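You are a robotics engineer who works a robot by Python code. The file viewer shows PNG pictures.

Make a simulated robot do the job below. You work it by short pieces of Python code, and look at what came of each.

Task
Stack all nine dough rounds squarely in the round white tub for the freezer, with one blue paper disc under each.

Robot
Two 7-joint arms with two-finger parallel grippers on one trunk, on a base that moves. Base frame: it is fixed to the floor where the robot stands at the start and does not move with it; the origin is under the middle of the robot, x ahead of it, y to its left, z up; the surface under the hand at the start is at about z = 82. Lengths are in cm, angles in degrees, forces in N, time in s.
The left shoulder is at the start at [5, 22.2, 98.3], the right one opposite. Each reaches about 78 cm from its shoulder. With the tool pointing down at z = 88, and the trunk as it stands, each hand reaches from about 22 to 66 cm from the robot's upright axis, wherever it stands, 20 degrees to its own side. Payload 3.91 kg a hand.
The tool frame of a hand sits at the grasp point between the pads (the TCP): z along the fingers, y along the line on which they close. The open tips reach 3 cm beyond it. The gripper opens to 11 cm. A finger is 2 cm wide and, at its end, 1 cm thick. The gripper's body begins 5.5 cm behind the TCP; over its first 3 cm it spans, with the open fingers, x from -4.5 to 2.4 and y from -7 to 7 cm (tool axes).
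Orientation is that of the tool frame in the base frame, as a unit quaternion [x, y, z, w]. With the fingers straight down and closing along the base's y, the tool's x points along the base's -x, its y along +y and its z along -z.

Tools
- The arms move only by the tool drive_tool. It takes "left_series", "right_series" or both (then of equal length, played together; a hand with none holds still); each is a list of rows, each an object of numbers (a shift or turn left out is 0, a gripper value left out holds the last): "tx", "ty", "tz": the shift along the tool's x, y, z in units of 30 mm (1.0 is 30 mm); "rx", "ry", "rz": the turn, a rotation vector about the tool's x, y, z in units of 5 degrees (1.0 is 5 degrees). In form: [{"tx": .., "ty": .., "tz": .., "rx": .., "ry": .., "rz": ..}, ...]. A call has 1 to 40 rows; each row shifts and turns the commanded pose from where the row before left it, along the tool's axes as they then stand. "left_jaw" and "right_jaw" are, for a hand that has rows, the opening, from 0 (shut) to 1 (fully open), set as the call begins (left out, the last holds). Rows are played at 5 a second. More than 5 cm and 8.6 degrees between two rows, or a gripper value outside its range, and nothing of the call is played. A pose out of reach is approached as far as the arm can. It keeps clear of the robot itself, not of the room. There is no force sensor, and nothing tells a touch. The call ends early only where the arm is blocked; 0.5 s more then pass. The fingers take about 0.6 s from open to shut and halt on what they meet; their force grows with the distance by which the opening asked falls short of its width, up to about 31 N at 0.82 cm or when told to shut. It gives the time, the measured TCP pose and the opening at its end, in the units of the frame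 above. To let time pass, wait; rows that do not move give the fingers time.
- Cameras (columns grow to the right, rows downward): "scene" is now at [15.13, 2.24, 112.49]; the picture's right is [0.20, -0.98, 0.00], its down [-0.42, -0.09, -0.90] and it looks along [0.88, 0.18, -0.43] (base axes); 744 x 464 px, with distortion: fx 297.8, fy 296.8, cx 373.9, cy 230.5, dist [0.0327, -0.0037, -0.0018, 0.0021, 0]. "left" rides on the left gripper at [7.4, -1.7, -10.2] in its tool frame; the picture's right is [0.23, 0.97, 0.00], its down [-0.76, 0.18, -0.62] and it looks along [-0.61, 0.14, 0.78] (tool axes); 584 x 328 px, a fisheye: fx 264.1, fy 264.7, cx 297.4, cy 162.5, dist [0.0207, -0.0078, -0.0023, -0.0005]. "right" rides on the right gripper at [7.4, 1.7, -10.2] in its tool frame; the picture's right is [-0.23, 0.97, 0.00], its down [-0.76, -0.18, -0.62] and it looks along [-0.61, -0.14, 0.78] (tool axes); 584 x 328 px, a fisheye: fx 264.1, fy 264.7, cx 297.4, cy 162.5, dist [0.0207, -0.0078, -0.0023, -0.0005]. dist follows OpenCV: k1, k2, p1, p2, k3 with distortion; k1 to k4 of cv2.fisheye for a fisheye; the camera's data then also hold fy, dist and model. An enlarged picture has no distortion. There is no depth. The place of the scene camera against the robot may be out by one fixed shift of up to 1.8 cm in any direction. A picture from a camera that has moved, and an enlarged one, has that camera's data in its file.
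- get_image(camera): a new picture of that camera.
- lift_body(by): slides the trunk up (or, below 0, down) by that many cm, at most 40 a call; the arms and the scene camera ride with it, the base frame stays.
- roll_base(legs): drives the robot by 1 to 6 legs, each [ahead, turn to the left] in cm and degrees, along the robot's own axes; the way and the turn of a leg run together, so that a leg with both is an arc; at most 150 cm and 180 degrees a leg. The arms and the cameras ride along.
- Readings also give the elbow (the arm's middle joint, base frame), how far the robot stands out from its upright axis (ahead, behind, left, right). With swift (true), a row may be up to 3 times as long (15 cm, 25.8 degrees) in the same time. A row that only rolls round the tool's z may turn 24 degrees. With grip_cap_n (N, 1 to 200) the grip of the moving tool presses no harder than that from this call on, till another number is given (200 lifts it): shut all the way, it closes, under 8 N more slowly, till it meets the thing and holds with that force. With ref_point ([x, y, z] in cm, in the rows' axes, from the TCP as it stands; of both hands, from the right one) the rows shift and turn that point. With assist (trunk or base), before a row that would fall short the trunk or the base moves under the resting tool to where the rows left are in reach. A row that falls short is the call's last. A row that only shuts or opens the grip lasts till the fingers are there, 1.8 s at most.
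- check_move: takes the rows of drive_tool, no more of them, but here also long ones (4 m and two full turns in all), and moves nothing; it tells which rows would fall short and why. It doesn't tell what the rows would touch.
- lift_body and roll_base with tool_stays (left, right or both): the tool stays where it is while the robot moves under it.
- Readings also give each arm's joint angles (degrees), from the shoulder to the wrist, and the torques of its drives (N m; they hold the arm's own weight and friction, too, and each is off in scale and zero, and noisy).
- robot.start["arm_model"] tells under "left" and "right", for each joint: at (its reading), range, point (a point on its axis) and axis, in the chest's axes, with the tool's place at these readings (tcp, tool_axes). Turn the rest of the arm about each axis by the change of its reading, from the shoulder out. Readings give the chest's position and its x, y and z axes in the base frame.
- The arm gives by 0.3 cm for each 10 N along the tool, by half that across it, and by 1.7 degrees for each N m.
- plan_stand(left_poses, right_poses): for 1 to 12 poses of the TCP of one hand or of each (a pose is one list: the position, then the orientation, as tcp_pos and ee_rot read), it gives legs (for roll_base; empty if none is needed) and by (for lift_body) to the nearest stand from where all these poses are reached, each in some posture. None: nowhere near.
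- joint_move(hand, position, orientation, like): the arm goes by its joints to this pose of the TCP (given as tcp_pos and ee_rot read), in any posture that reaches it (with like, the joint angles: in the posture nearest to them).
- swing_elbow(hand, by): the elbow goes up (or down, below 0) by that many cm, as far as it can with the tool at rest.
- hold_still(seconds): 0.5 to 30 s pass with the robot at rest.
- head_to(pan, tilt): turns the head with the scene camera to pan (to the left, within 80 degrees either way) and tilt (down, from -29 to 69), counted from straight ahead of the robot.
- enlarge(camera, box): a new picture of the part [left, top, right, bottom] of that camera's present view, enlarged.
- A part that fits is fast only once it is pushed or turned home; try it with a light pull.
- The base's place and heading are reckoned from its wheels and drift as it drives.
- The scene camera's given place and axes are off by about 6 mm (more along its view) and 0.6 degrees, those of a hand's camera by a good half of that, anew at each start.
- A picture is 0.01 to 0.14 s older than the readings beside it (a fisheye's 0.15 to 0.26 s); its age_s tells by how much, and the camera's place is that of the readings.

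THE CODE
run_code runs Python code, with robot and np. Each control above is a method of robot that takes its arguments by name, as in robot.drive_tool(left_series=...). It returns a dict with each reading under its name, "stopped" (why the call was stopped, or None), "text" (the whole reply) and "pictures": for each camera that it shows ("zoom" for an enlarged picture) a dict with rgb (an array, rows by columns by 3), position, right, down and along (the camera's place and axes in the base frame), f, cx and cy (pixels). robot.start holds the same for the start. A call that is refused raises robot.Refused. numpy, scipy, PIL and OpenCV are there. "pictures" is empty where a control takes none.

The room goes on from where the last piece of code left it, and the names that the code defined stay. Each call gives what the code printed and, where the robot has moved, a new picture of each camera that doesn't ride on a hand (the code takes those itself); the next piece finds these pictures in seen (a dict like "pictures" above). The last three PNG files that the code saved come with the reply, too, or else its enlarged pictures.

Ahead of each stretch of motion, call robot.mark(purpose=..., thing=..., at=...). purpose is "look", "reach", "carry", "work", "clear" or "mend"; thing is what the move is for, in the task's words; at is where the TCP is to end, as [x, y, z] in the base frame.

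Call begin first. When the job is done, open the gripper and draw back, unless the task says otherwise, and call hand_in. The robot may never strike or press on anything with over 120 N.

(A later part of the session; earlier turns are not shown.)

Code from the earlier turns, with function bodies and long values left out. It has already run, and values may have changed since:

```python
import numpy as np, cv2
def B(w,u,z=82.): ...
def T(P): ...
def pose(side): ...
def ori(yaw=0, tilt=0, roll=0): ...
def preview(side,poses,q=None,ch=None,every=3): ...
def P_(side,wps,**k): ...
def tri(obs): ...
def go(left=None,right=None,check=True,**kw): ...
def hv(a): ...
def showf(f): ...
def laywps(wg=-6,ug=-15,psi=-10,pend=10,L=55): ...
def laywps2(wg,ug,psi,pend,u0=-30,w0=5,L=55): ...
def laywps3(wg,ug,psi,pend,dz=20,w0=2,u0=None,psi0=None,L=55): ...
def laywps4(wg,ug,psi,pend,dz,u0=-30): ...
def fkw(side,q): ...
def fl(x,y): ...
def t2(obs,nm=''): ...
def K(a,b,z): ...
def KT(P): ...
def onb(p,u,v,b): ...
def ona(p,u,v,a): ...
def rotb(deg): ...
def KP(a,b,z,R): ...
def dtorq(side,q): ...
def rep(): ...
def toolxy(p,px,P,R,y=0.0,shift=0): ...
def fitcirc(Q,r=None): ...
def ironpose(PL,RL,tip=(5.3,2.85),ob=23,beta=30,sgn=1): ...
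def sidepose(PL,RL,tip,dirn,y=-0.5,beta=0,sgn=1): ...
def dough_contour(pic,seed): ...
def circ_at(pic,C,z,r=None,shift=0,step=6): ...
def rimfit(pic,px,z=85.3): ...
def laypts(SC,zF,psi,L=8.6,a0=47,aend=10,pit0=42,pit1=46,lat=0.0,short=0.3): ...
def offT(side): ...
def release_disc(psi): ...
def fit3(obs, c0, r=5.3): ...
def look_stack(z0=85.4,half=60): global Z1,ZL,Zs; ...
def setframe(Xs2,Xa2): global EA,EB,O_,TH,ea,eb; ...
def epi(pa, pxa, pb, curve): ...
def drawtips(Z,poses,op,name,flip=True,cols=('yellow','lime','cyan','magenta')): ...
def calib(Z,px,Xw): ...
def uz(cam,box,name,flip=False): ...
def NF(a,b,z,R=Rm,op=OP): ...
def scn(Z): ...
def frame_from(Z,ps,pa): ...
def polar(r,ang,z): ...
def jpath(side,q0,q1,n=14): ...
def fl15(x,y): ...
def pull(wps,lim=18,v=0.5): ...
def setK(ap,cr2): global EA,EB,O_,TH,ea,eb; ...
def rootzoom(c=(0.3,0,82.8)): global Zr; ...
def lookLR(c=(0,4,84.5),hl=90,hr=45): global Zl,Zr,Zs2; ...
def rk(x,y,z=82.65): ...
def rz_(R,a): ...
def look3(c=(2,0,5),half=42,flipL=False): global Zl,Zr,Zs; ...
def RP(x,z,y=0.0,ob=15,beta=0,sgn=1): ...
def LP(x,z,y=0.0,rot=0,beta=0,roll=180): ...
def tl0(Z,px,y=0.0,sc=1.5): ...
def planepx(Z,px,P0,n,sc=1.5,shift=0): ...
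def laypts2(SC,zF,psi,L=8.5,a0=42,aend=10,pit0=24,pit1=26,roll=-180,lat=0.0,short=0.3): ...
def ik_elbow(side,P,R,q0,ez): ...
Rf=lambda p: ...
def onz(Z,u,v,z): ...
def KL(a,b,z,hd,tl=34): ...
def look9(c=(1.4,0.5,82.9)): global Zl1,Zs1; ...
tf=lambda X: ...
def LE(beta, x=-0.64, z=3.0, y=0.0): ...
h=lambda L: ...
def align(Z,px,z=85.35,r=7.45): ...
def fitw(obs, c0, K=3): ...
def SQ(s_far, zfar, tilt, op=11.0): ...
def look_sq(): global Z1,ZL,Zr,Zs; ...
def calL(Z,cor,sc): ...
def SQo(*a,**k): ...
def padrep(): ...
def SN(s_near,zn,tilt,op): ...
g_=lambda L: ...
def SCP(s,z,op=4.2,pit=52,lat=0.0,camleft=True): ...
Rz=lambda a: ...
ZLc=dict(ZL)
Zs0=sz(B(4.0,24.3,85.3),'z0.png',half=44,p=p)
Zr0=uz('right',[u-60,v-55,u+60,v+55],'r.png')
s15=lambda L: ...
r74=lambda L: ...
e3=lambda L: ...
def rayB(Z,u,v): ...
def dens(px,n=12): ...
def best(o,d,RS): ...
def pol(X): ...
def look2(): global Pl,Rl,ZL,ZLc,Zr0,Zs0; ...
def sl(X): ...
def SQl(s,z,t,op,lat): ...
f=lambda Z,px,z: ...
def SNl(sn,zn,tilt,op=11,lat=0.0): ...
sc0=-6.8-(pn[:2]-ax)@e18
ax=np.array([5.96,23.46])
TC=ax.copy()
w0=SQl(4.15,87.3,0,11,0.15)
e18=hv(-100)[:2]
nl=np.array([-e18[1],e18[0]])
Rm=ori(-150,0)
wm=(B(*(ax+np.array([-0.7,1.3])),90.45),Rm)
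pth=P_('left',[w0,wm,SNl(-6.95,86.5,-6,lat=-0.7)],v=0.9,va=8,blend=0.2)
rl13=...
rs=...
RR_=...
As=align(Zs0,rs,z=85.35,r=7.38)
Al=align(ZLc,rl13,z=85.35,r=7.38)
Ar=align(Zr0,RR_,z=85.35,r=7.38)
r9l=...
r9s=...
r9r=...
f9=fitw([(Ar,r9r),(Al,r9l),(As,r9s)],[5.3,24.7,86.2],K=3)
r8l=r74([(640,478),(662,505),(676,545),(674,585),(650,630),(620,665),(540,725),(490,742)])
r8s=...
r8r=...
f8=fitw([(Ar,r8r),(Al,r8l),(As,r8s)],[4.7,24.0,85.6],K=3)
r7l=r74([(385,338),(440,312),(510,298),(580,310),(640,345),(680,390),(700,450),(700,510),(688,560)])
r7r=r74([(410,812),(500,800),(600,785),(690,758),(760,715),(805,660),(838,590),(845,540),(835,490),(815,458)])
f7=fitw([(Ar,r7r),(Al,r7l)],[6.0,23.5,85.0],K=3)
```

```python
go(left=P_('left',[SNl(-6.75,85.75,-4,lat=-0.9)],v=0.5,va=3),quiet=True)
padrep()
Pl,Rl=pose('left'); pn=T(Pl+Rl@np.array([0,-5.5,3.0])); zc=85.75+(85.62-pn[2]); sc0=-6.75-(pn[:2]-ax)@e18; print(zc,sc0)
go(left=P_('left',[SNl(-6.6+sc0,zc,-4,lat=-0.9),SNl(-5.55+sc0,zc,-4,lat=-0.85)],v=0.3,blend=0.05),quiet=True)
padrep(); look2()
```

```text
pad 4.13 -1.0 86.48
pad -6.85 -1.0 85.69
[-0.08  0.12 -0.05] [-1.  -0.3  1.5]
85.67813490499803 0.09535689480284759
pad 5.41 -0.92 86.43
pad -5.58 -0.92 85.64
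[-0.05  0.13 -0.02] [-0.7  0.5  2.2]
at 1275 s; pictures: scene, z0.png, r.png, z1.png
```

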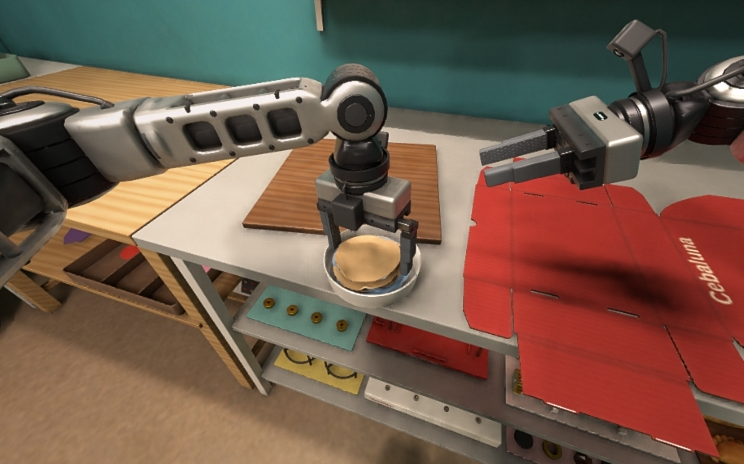

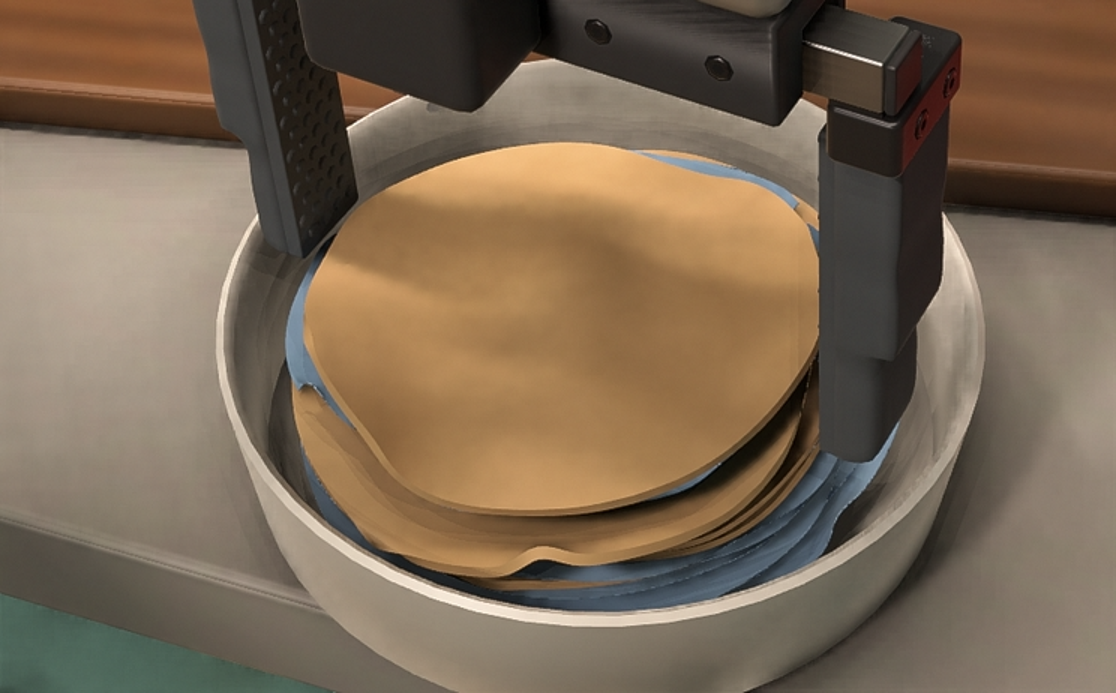

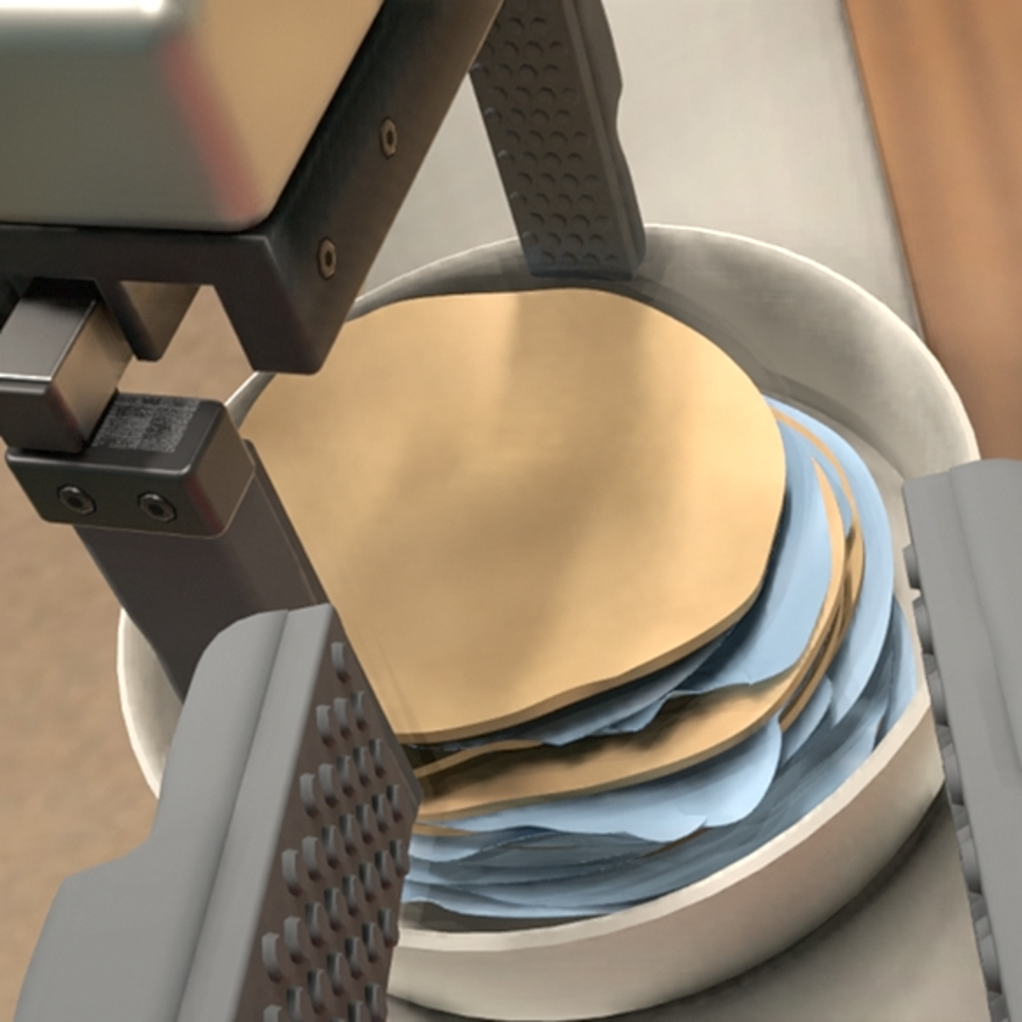

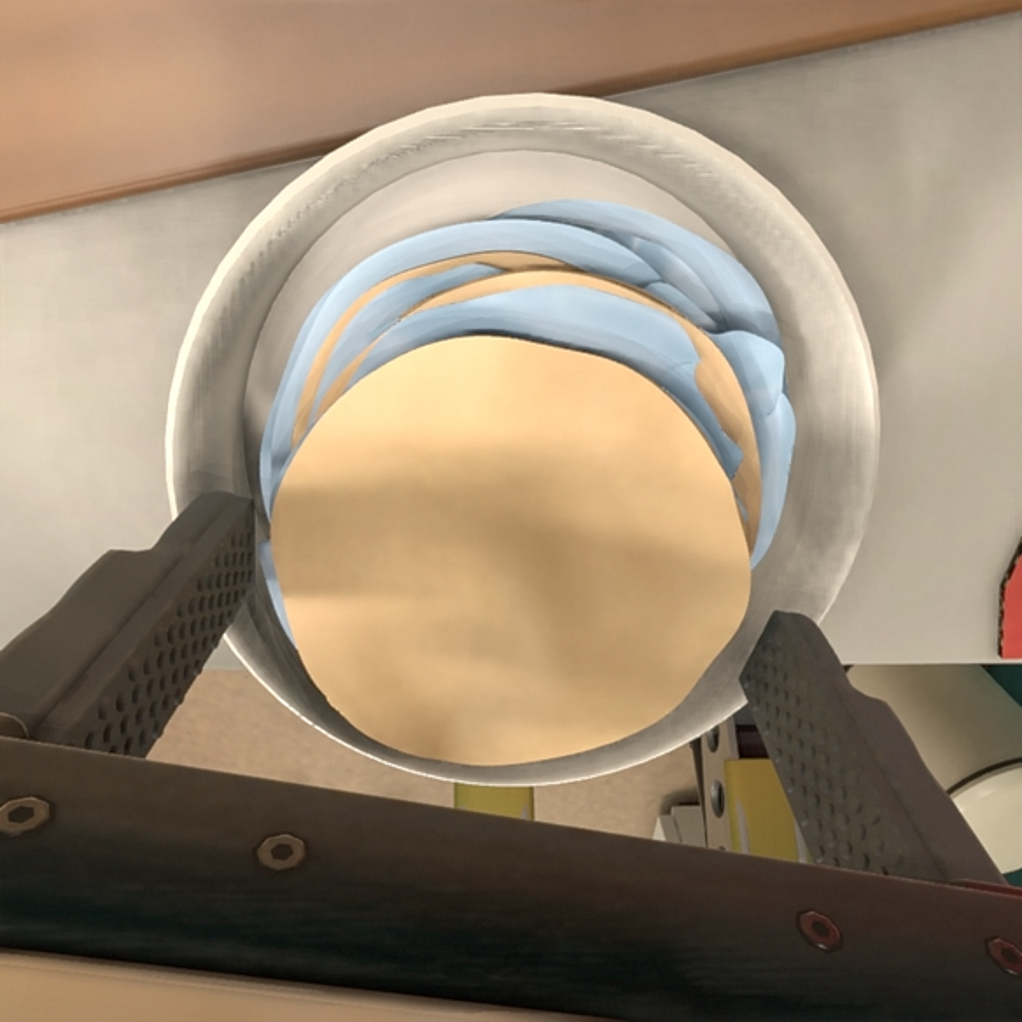

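```python
go(left=P_('left',[SNl(-5.57+sc0,84.9,-1.6,lat=-0.85)],v=0.35,va=1.5),quiet=True)
padrep(); look2()
```

```text
pad 5.29 -0.82 85.16
pad -5.72 -0.82 84.78
[ 0.07  0.25 -0.08] [ 0.4 -1.4  0.4]
at 1277 s; pictures: scene, z0.png, r.png, z1.png
```

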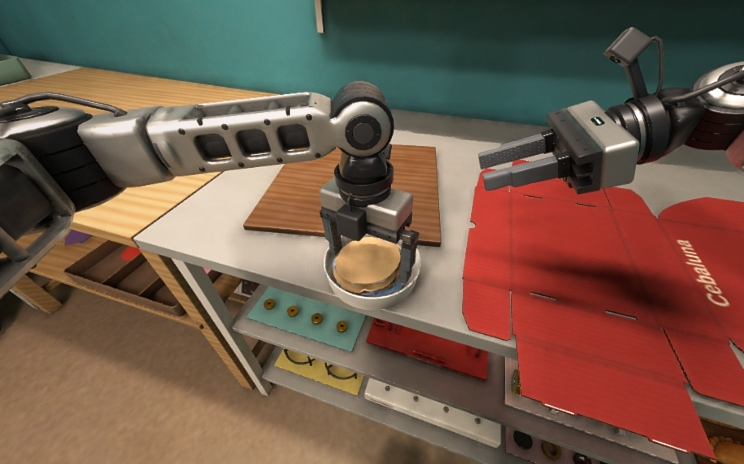

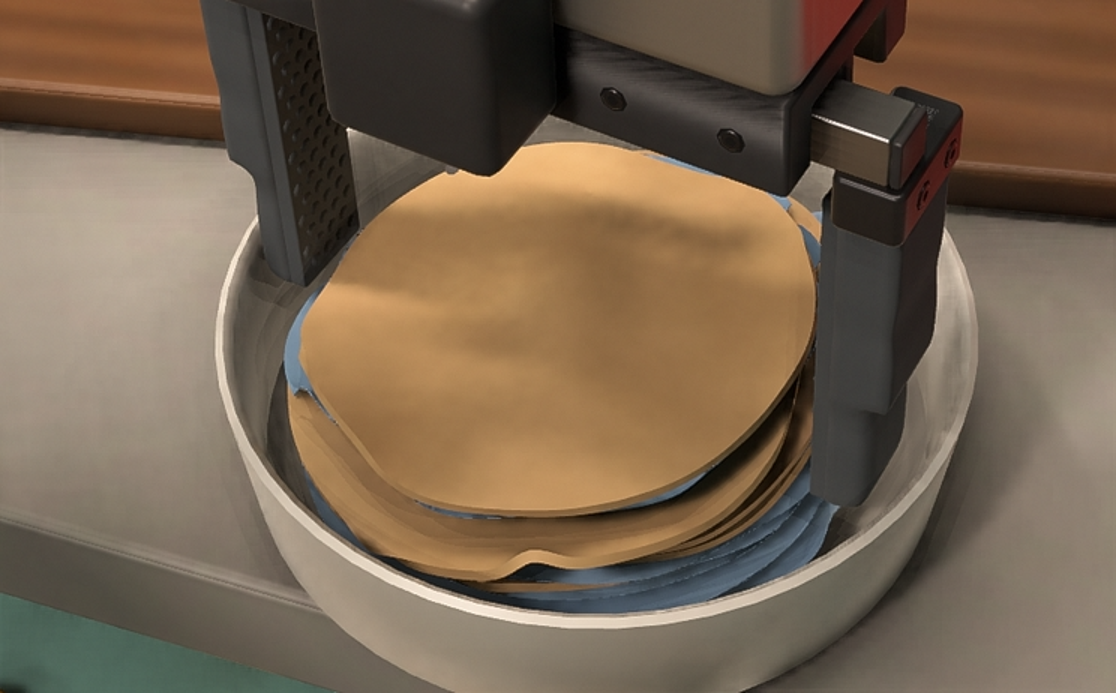

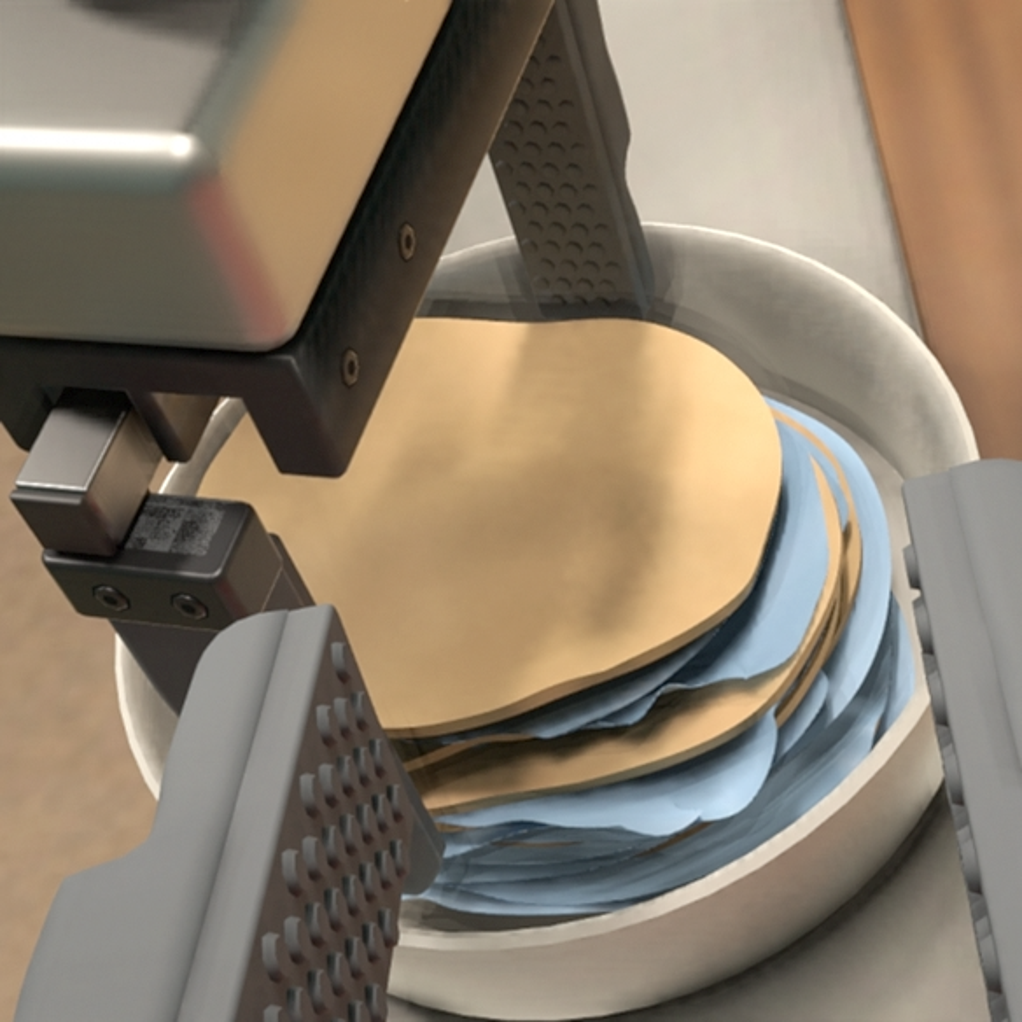

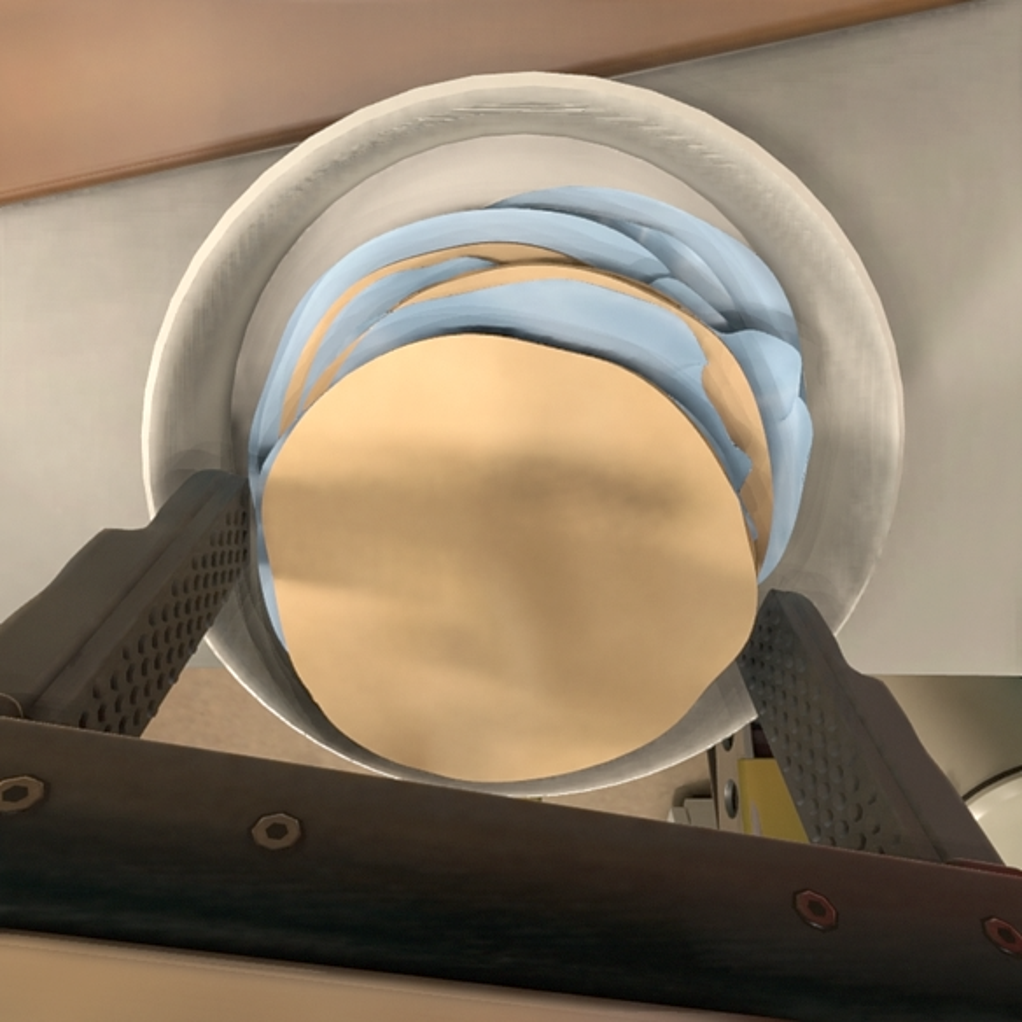

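```python
wp=[SNl(-5.5+sc0,85.5,-1.6,lat=-0.85),SNl(-4.98+sc0,85.5,-1.6,lat=-0.85),SNl(-5.62+sc0,85.55,-1.6,lat=-0.8),SNl(-5.6+sc0,84.9,-1.6,lat=-0.8)]
for w_ in wp[:2]: go(left=P_('left',[w_],v=0.35),quiet=True)
padrep()
go(left=P_('left',wp[2:],v=0.35,blend=0.02),quiet=True)
padrep(); look2()
```

```text
pad 5.97 -0.98 85.68
pad -5.03 -0.98 85.3
[-0.1   0.18 -0.16] [-0.9  0.2  1.3]
pad 5.33 -0.8 85.31
pad -5.67 -0.8 84.93
[0.03 0.18 0.07] [-0.5  0.6  2.2]
at 1280 s; pictures: scene, z0.png, r.png, z1.png
```

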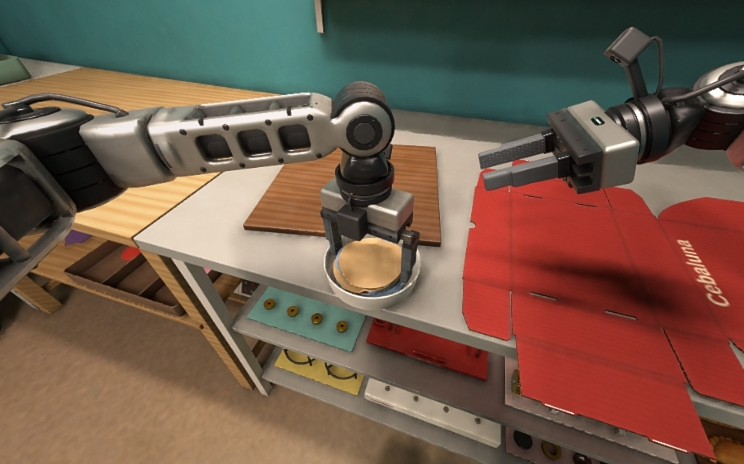

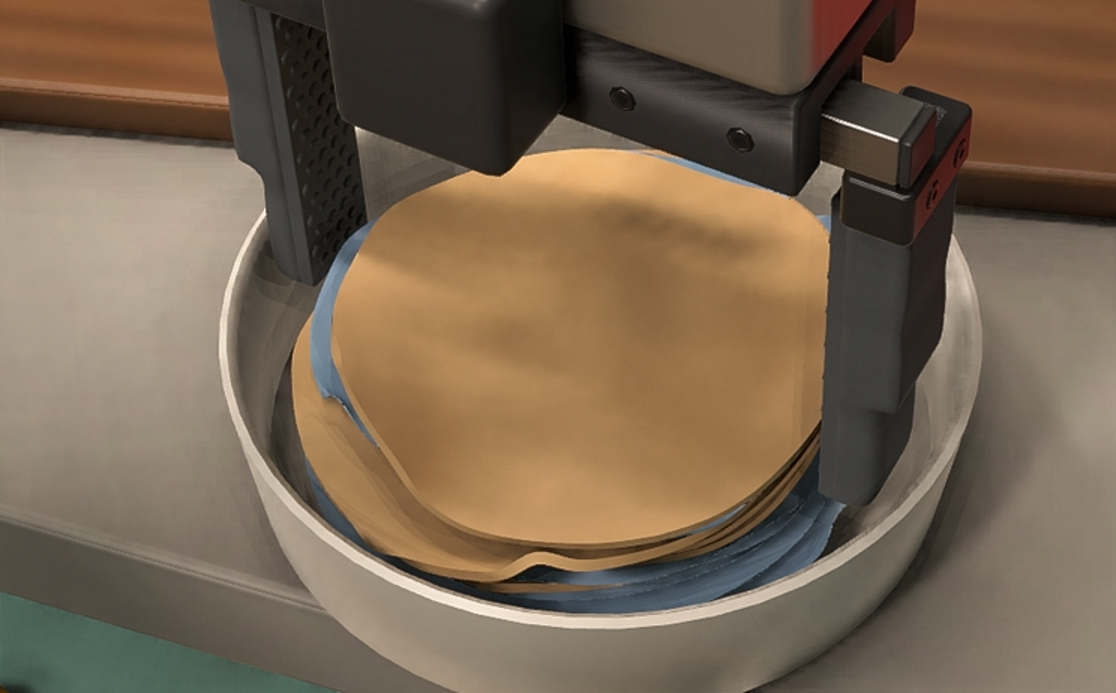

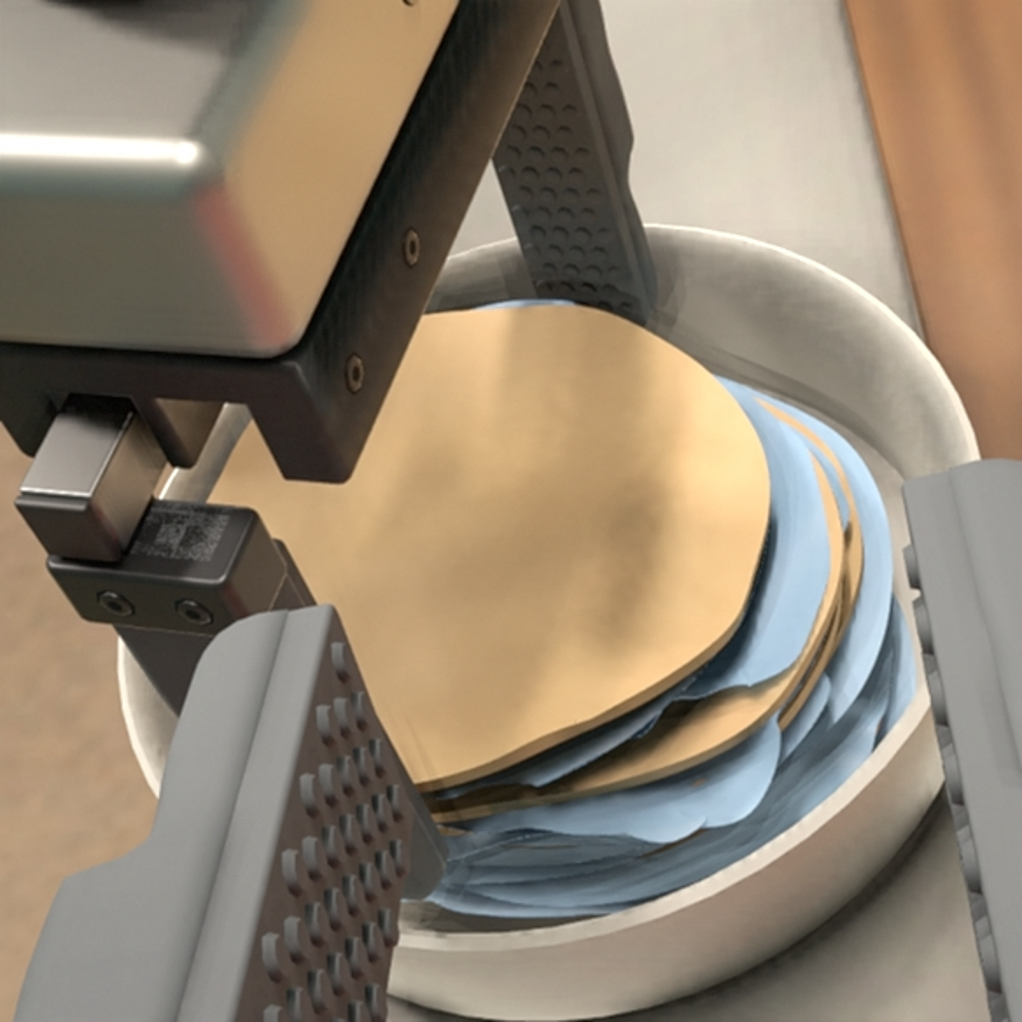

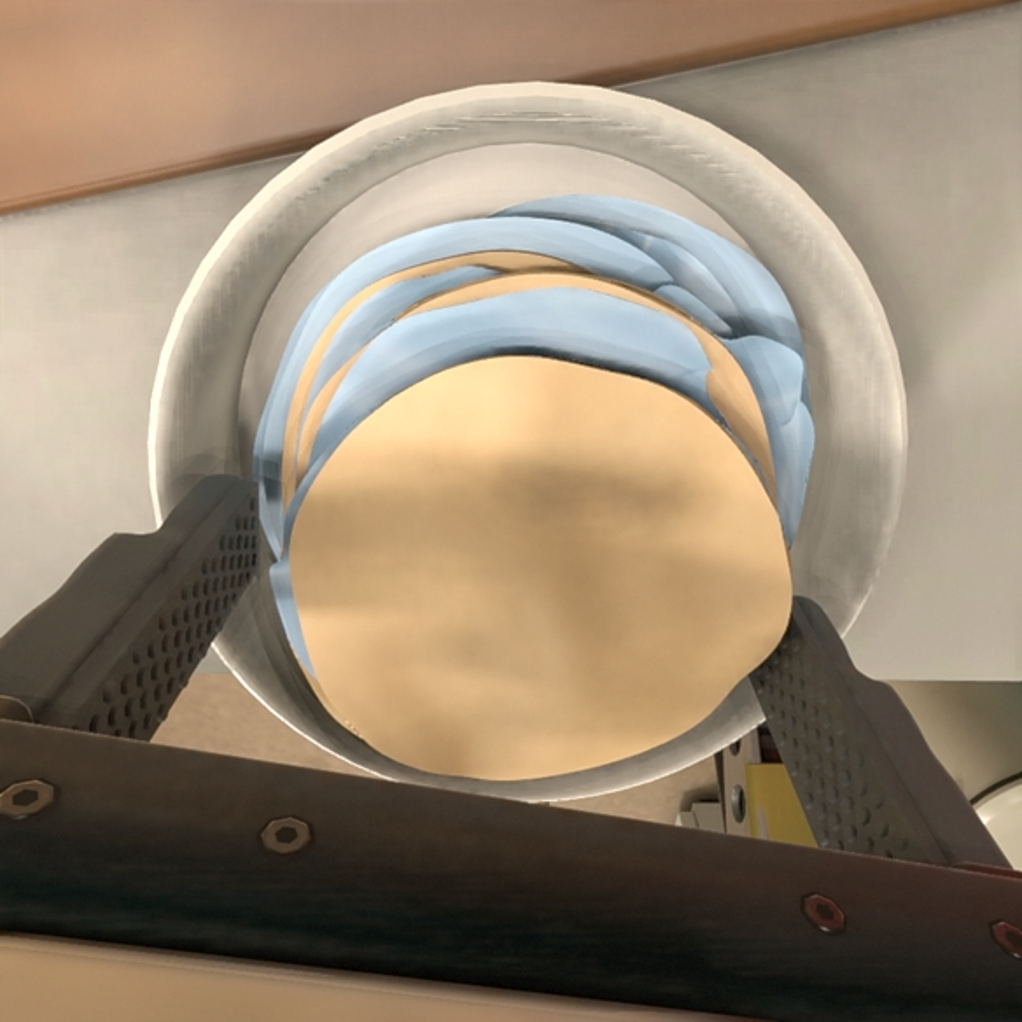

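```python
rl14=r74([(148,450),(160,360),(205,265),(275,183),(370,120),(460,89),(540,81),(640,97),(740,150),(825,235),(885,340),(908,440),(893,540),(850,628),(740,738),(640,785),(540,801),(380,775),(290,725),(220,655)])
rs=s15([(219,347),(234,264),(960,245),(983,347),(967,432),(908,518),(818,579),(720,614),(592,630),(482,617),(382,579),(294,516),(237,432)])
As=align(Zs0,rs,z=85.35,r=7.38); Al=align(ZLc,rl14,z=85.35,r=7.38)
c8=TC+np.array([-1.3,0.56])
from scipy.optimize import brentq
for p_ in s15([(311,317),(300,340),(292,370),(294,410),(305,450)]):
    zs=np.linspace(83.5,87,71); d=[np.linalg.norm(onz(As,*p_,z)[:2]-c8)-4.92 for z in zs]
    print([ (round(float(z),2),sl(onz(As,*p_,z))[:2].tolist()) for z,a,b in zip(zs,d,d[1:]) if a*b<0], round(min(d),2))
RS=[rayB(As,*p) for p in dens(s15([(370,222),(345,240),(325,280),(312,320),(310,360),(322,395)]))]
for p_ in r74([(285,520),(283,555),(271,567),(277,605),(295,650),(312,678)]): dist,X=best(*rayB(Al,*p_),RS); print('disc9',round(dist,2),sl(X))
for pl_,ps_,(x,y) in (((258,560),(313,285),(-1,-5.5)),((258,484),(368,225),(1,-5.5))):
    X,e=tri([(Al,*r74([pl_])[0]),(As,*s15([ps_])[0])]); print(sl(T(X)),e,'kin',sl(T(Pl+Rl@np.array([x,y,3.0]))))
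```

```text
[ 0.94 -0.4  -0.25] 0.04
[0.12 0.11 0.02] 0.04
[(84.95, [-5.12, -2.55])] -0.47
[(85.1, [-4.88, -3.26])] -0.22
[(85.75, [-4.2, -4.41]), (86.1, [-4.0, -4.65])] -0.0
[] 0.06
[(84.35, [-3.66, -4.99])] -0.04
disc9 0.3 [-4.94 -0.13 85.37]
disc9 0.08 [-4.84 -0.58 85.93]
disc9 0.01 [-5.09 -0.94 85.85]
disc9 0.0 [-5.09 -2.15 85.36]
disc9 0.0 [-4.65 -3.12 85.56]
disc9 0.01 [-4.24 -3.72 85.7 ]
[-5.7  -1.59 84.65] [[-1.2, 0.2], [1.3, 0.6]] kin [-5.67 -1.8  84.93]
[-5.6   0.24 84.81] [[-0.2, 0.0], [0.1, 0.1]] kin [-5.67  0.2  84.94]
at 1280 s; pictures: none, as the robot has not moved
```

```python
go(left=P_('left',[SNl(-5.62+sc0,84.75,-3.4,lat=-0.85)],v=0.3,va=1.5),quiet=True)
go(left=[SNl(-5.42+sc0,84.75,-3.5,op=10.5,lat=-0.85)],lj=10.5,quiet=True)
go(left=[SNl(-5.15+sc0,84.8,-3.6,op=9.9,lat=-0.85)],lj=9.9,quiet=True)
padrep(); look2()
```

```text
pad 4.56 -0.81 85.39
pad -5.26 -0.81 84.78
[ 0.06  0.23 -0.02] [ 0.3 -0.8  1.2]
at 1283 s; pictures: scene, z0.png, r.png, z1.png
```

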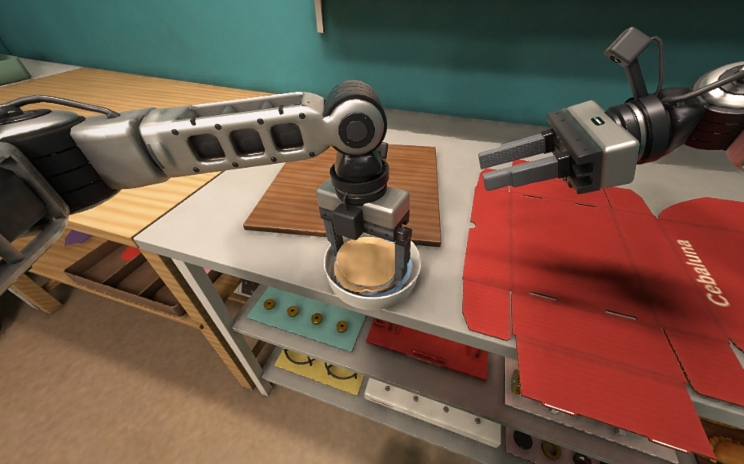

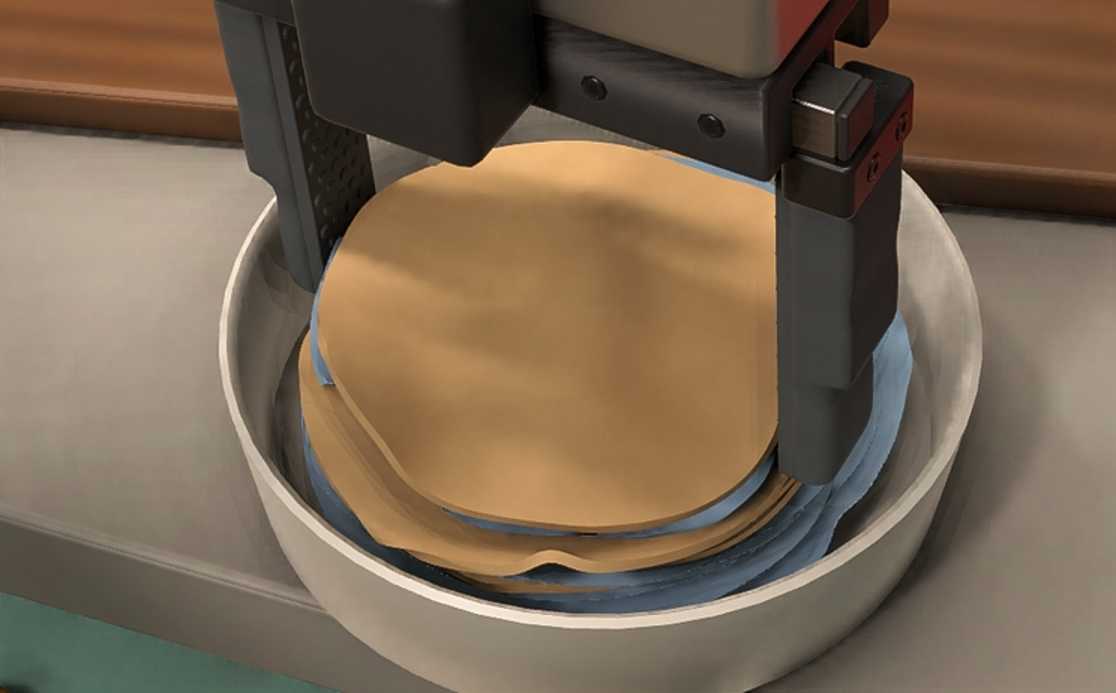

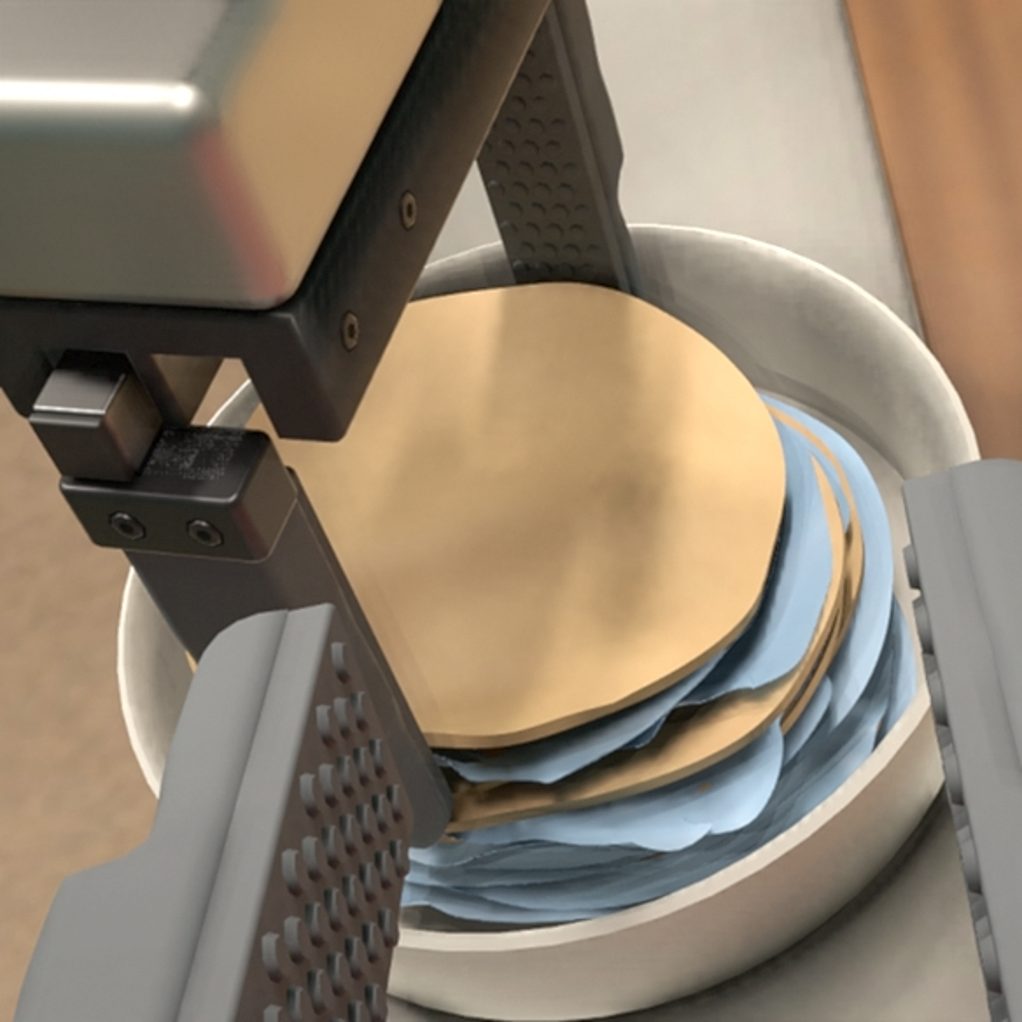

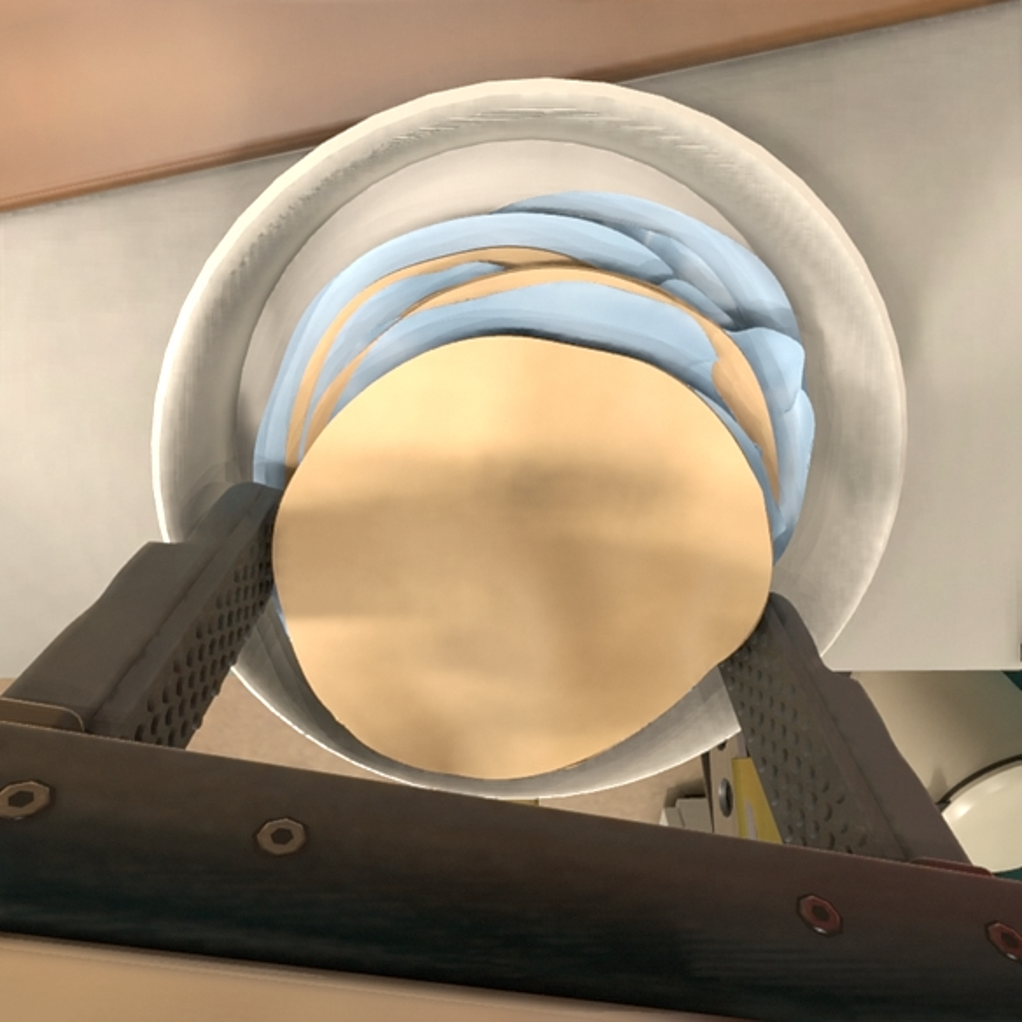

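```python
go(left=P_('left',[SNl(-5.08+sc0,84.9,-3.6,op=9.9,lat=-0.15)],v=0.25),quiet=True)
padrep(); look2()
```

```text
pad 4.57 -0.14 85.45
pad -5.23 -0.12 84.84
[ 0.05  0.28 -0.06] [-0.6 -0.   0.6]
at 1284 s; pictures: scene, z0.png, r.png, z1.png
```

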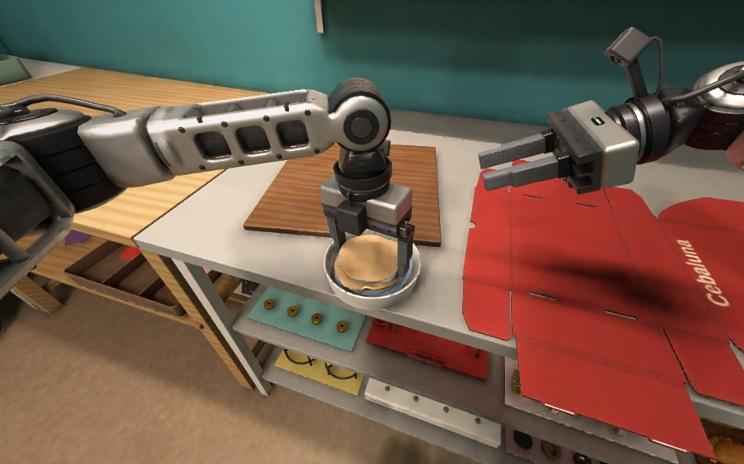

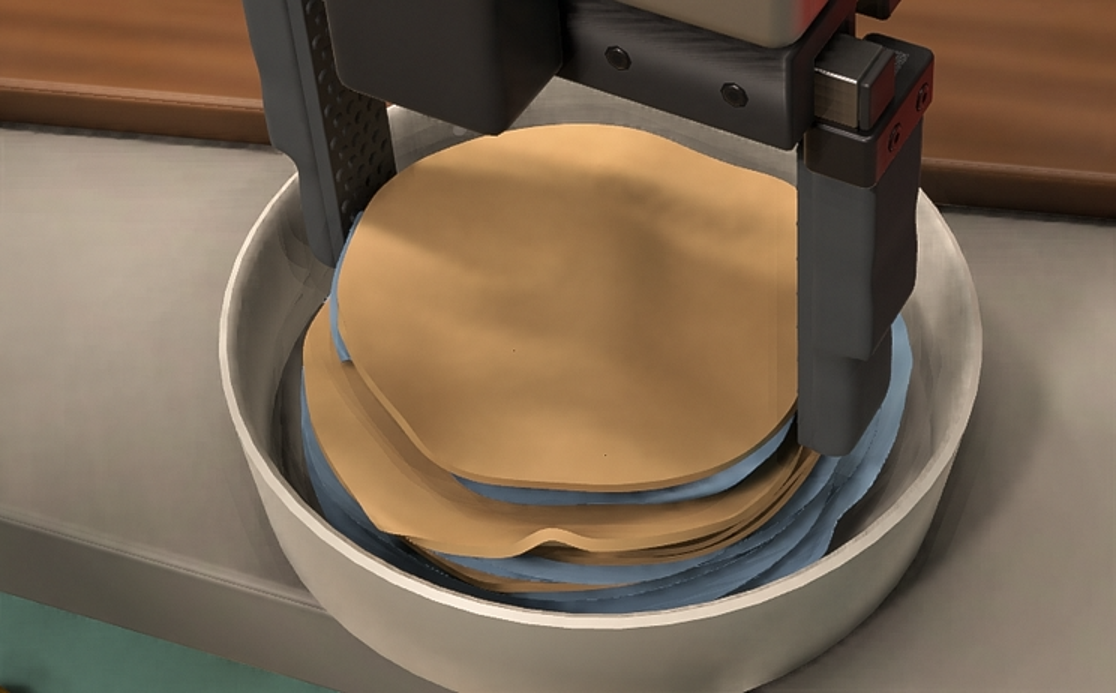

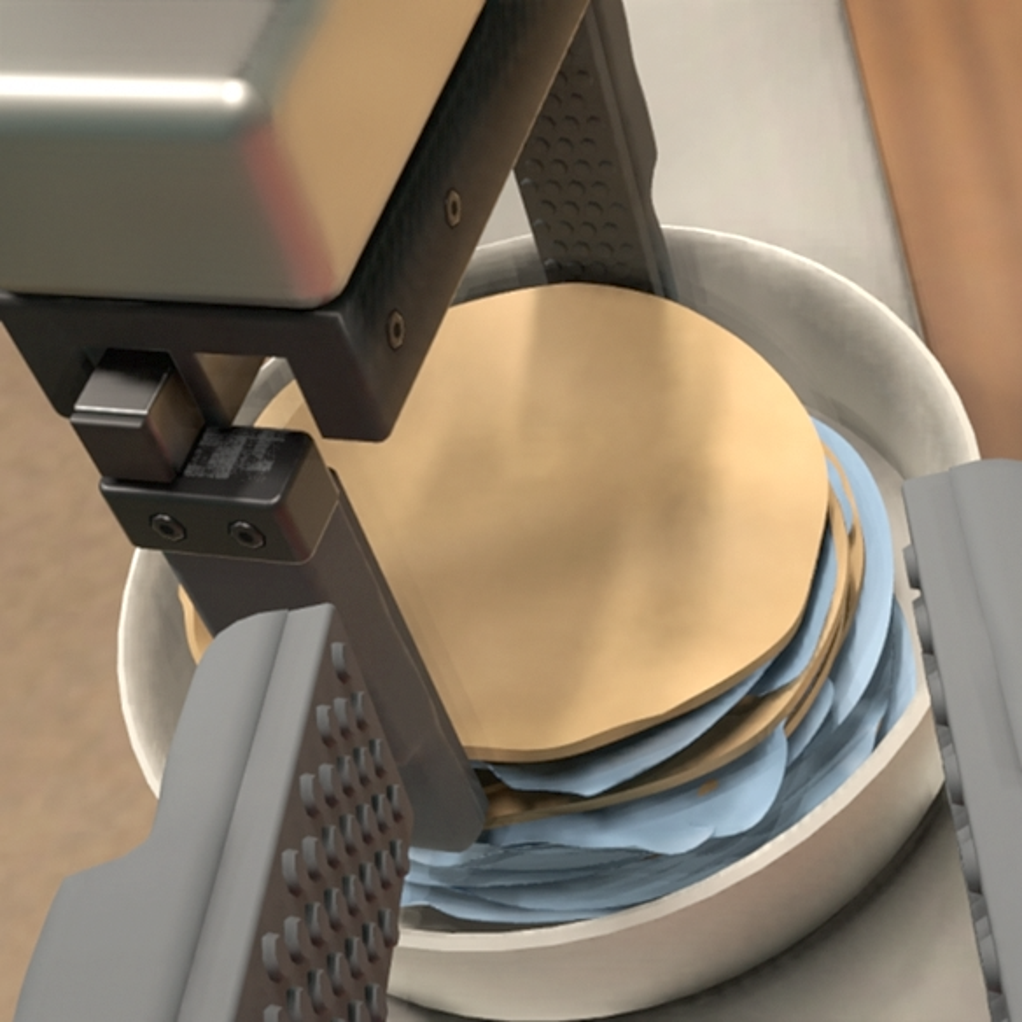

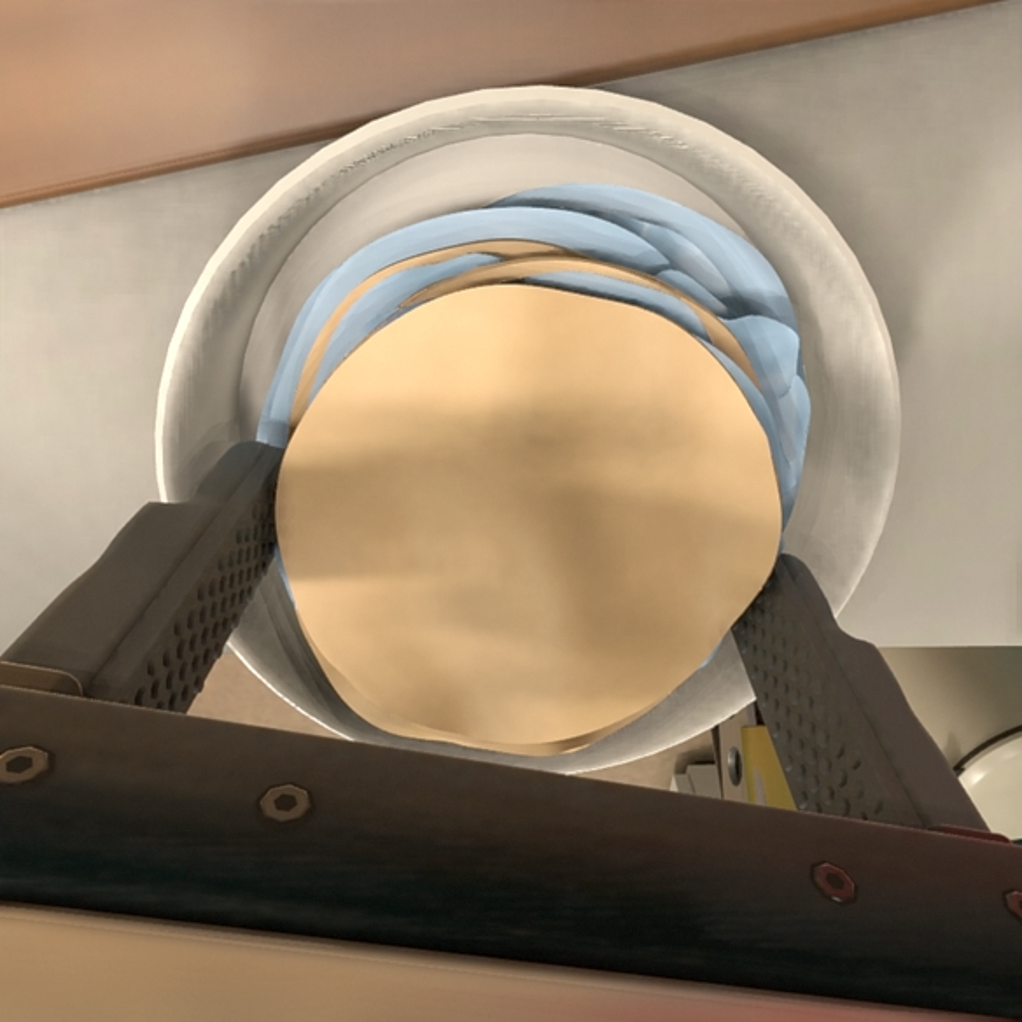

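```python
go(left=P_('left',[SNl(-5.1+sc0,84.85,-3.6,op=9.9,lat=-0.95),SNl(-4.4+sc0,84.9,-3.9,op=9.9,lat=-0.95)],v=0.25,blend=0.05),quiet=True)
padrep(); look2()
```

```text
pad 5.27 -0.99 85.4
pad -4.53 -0.97 84.79
[ 0.    0.25 -0.14] [-0.4 -0.1  1.1]
at 1286 s; pictures: scene, z0.png, r.png, z1.png
```

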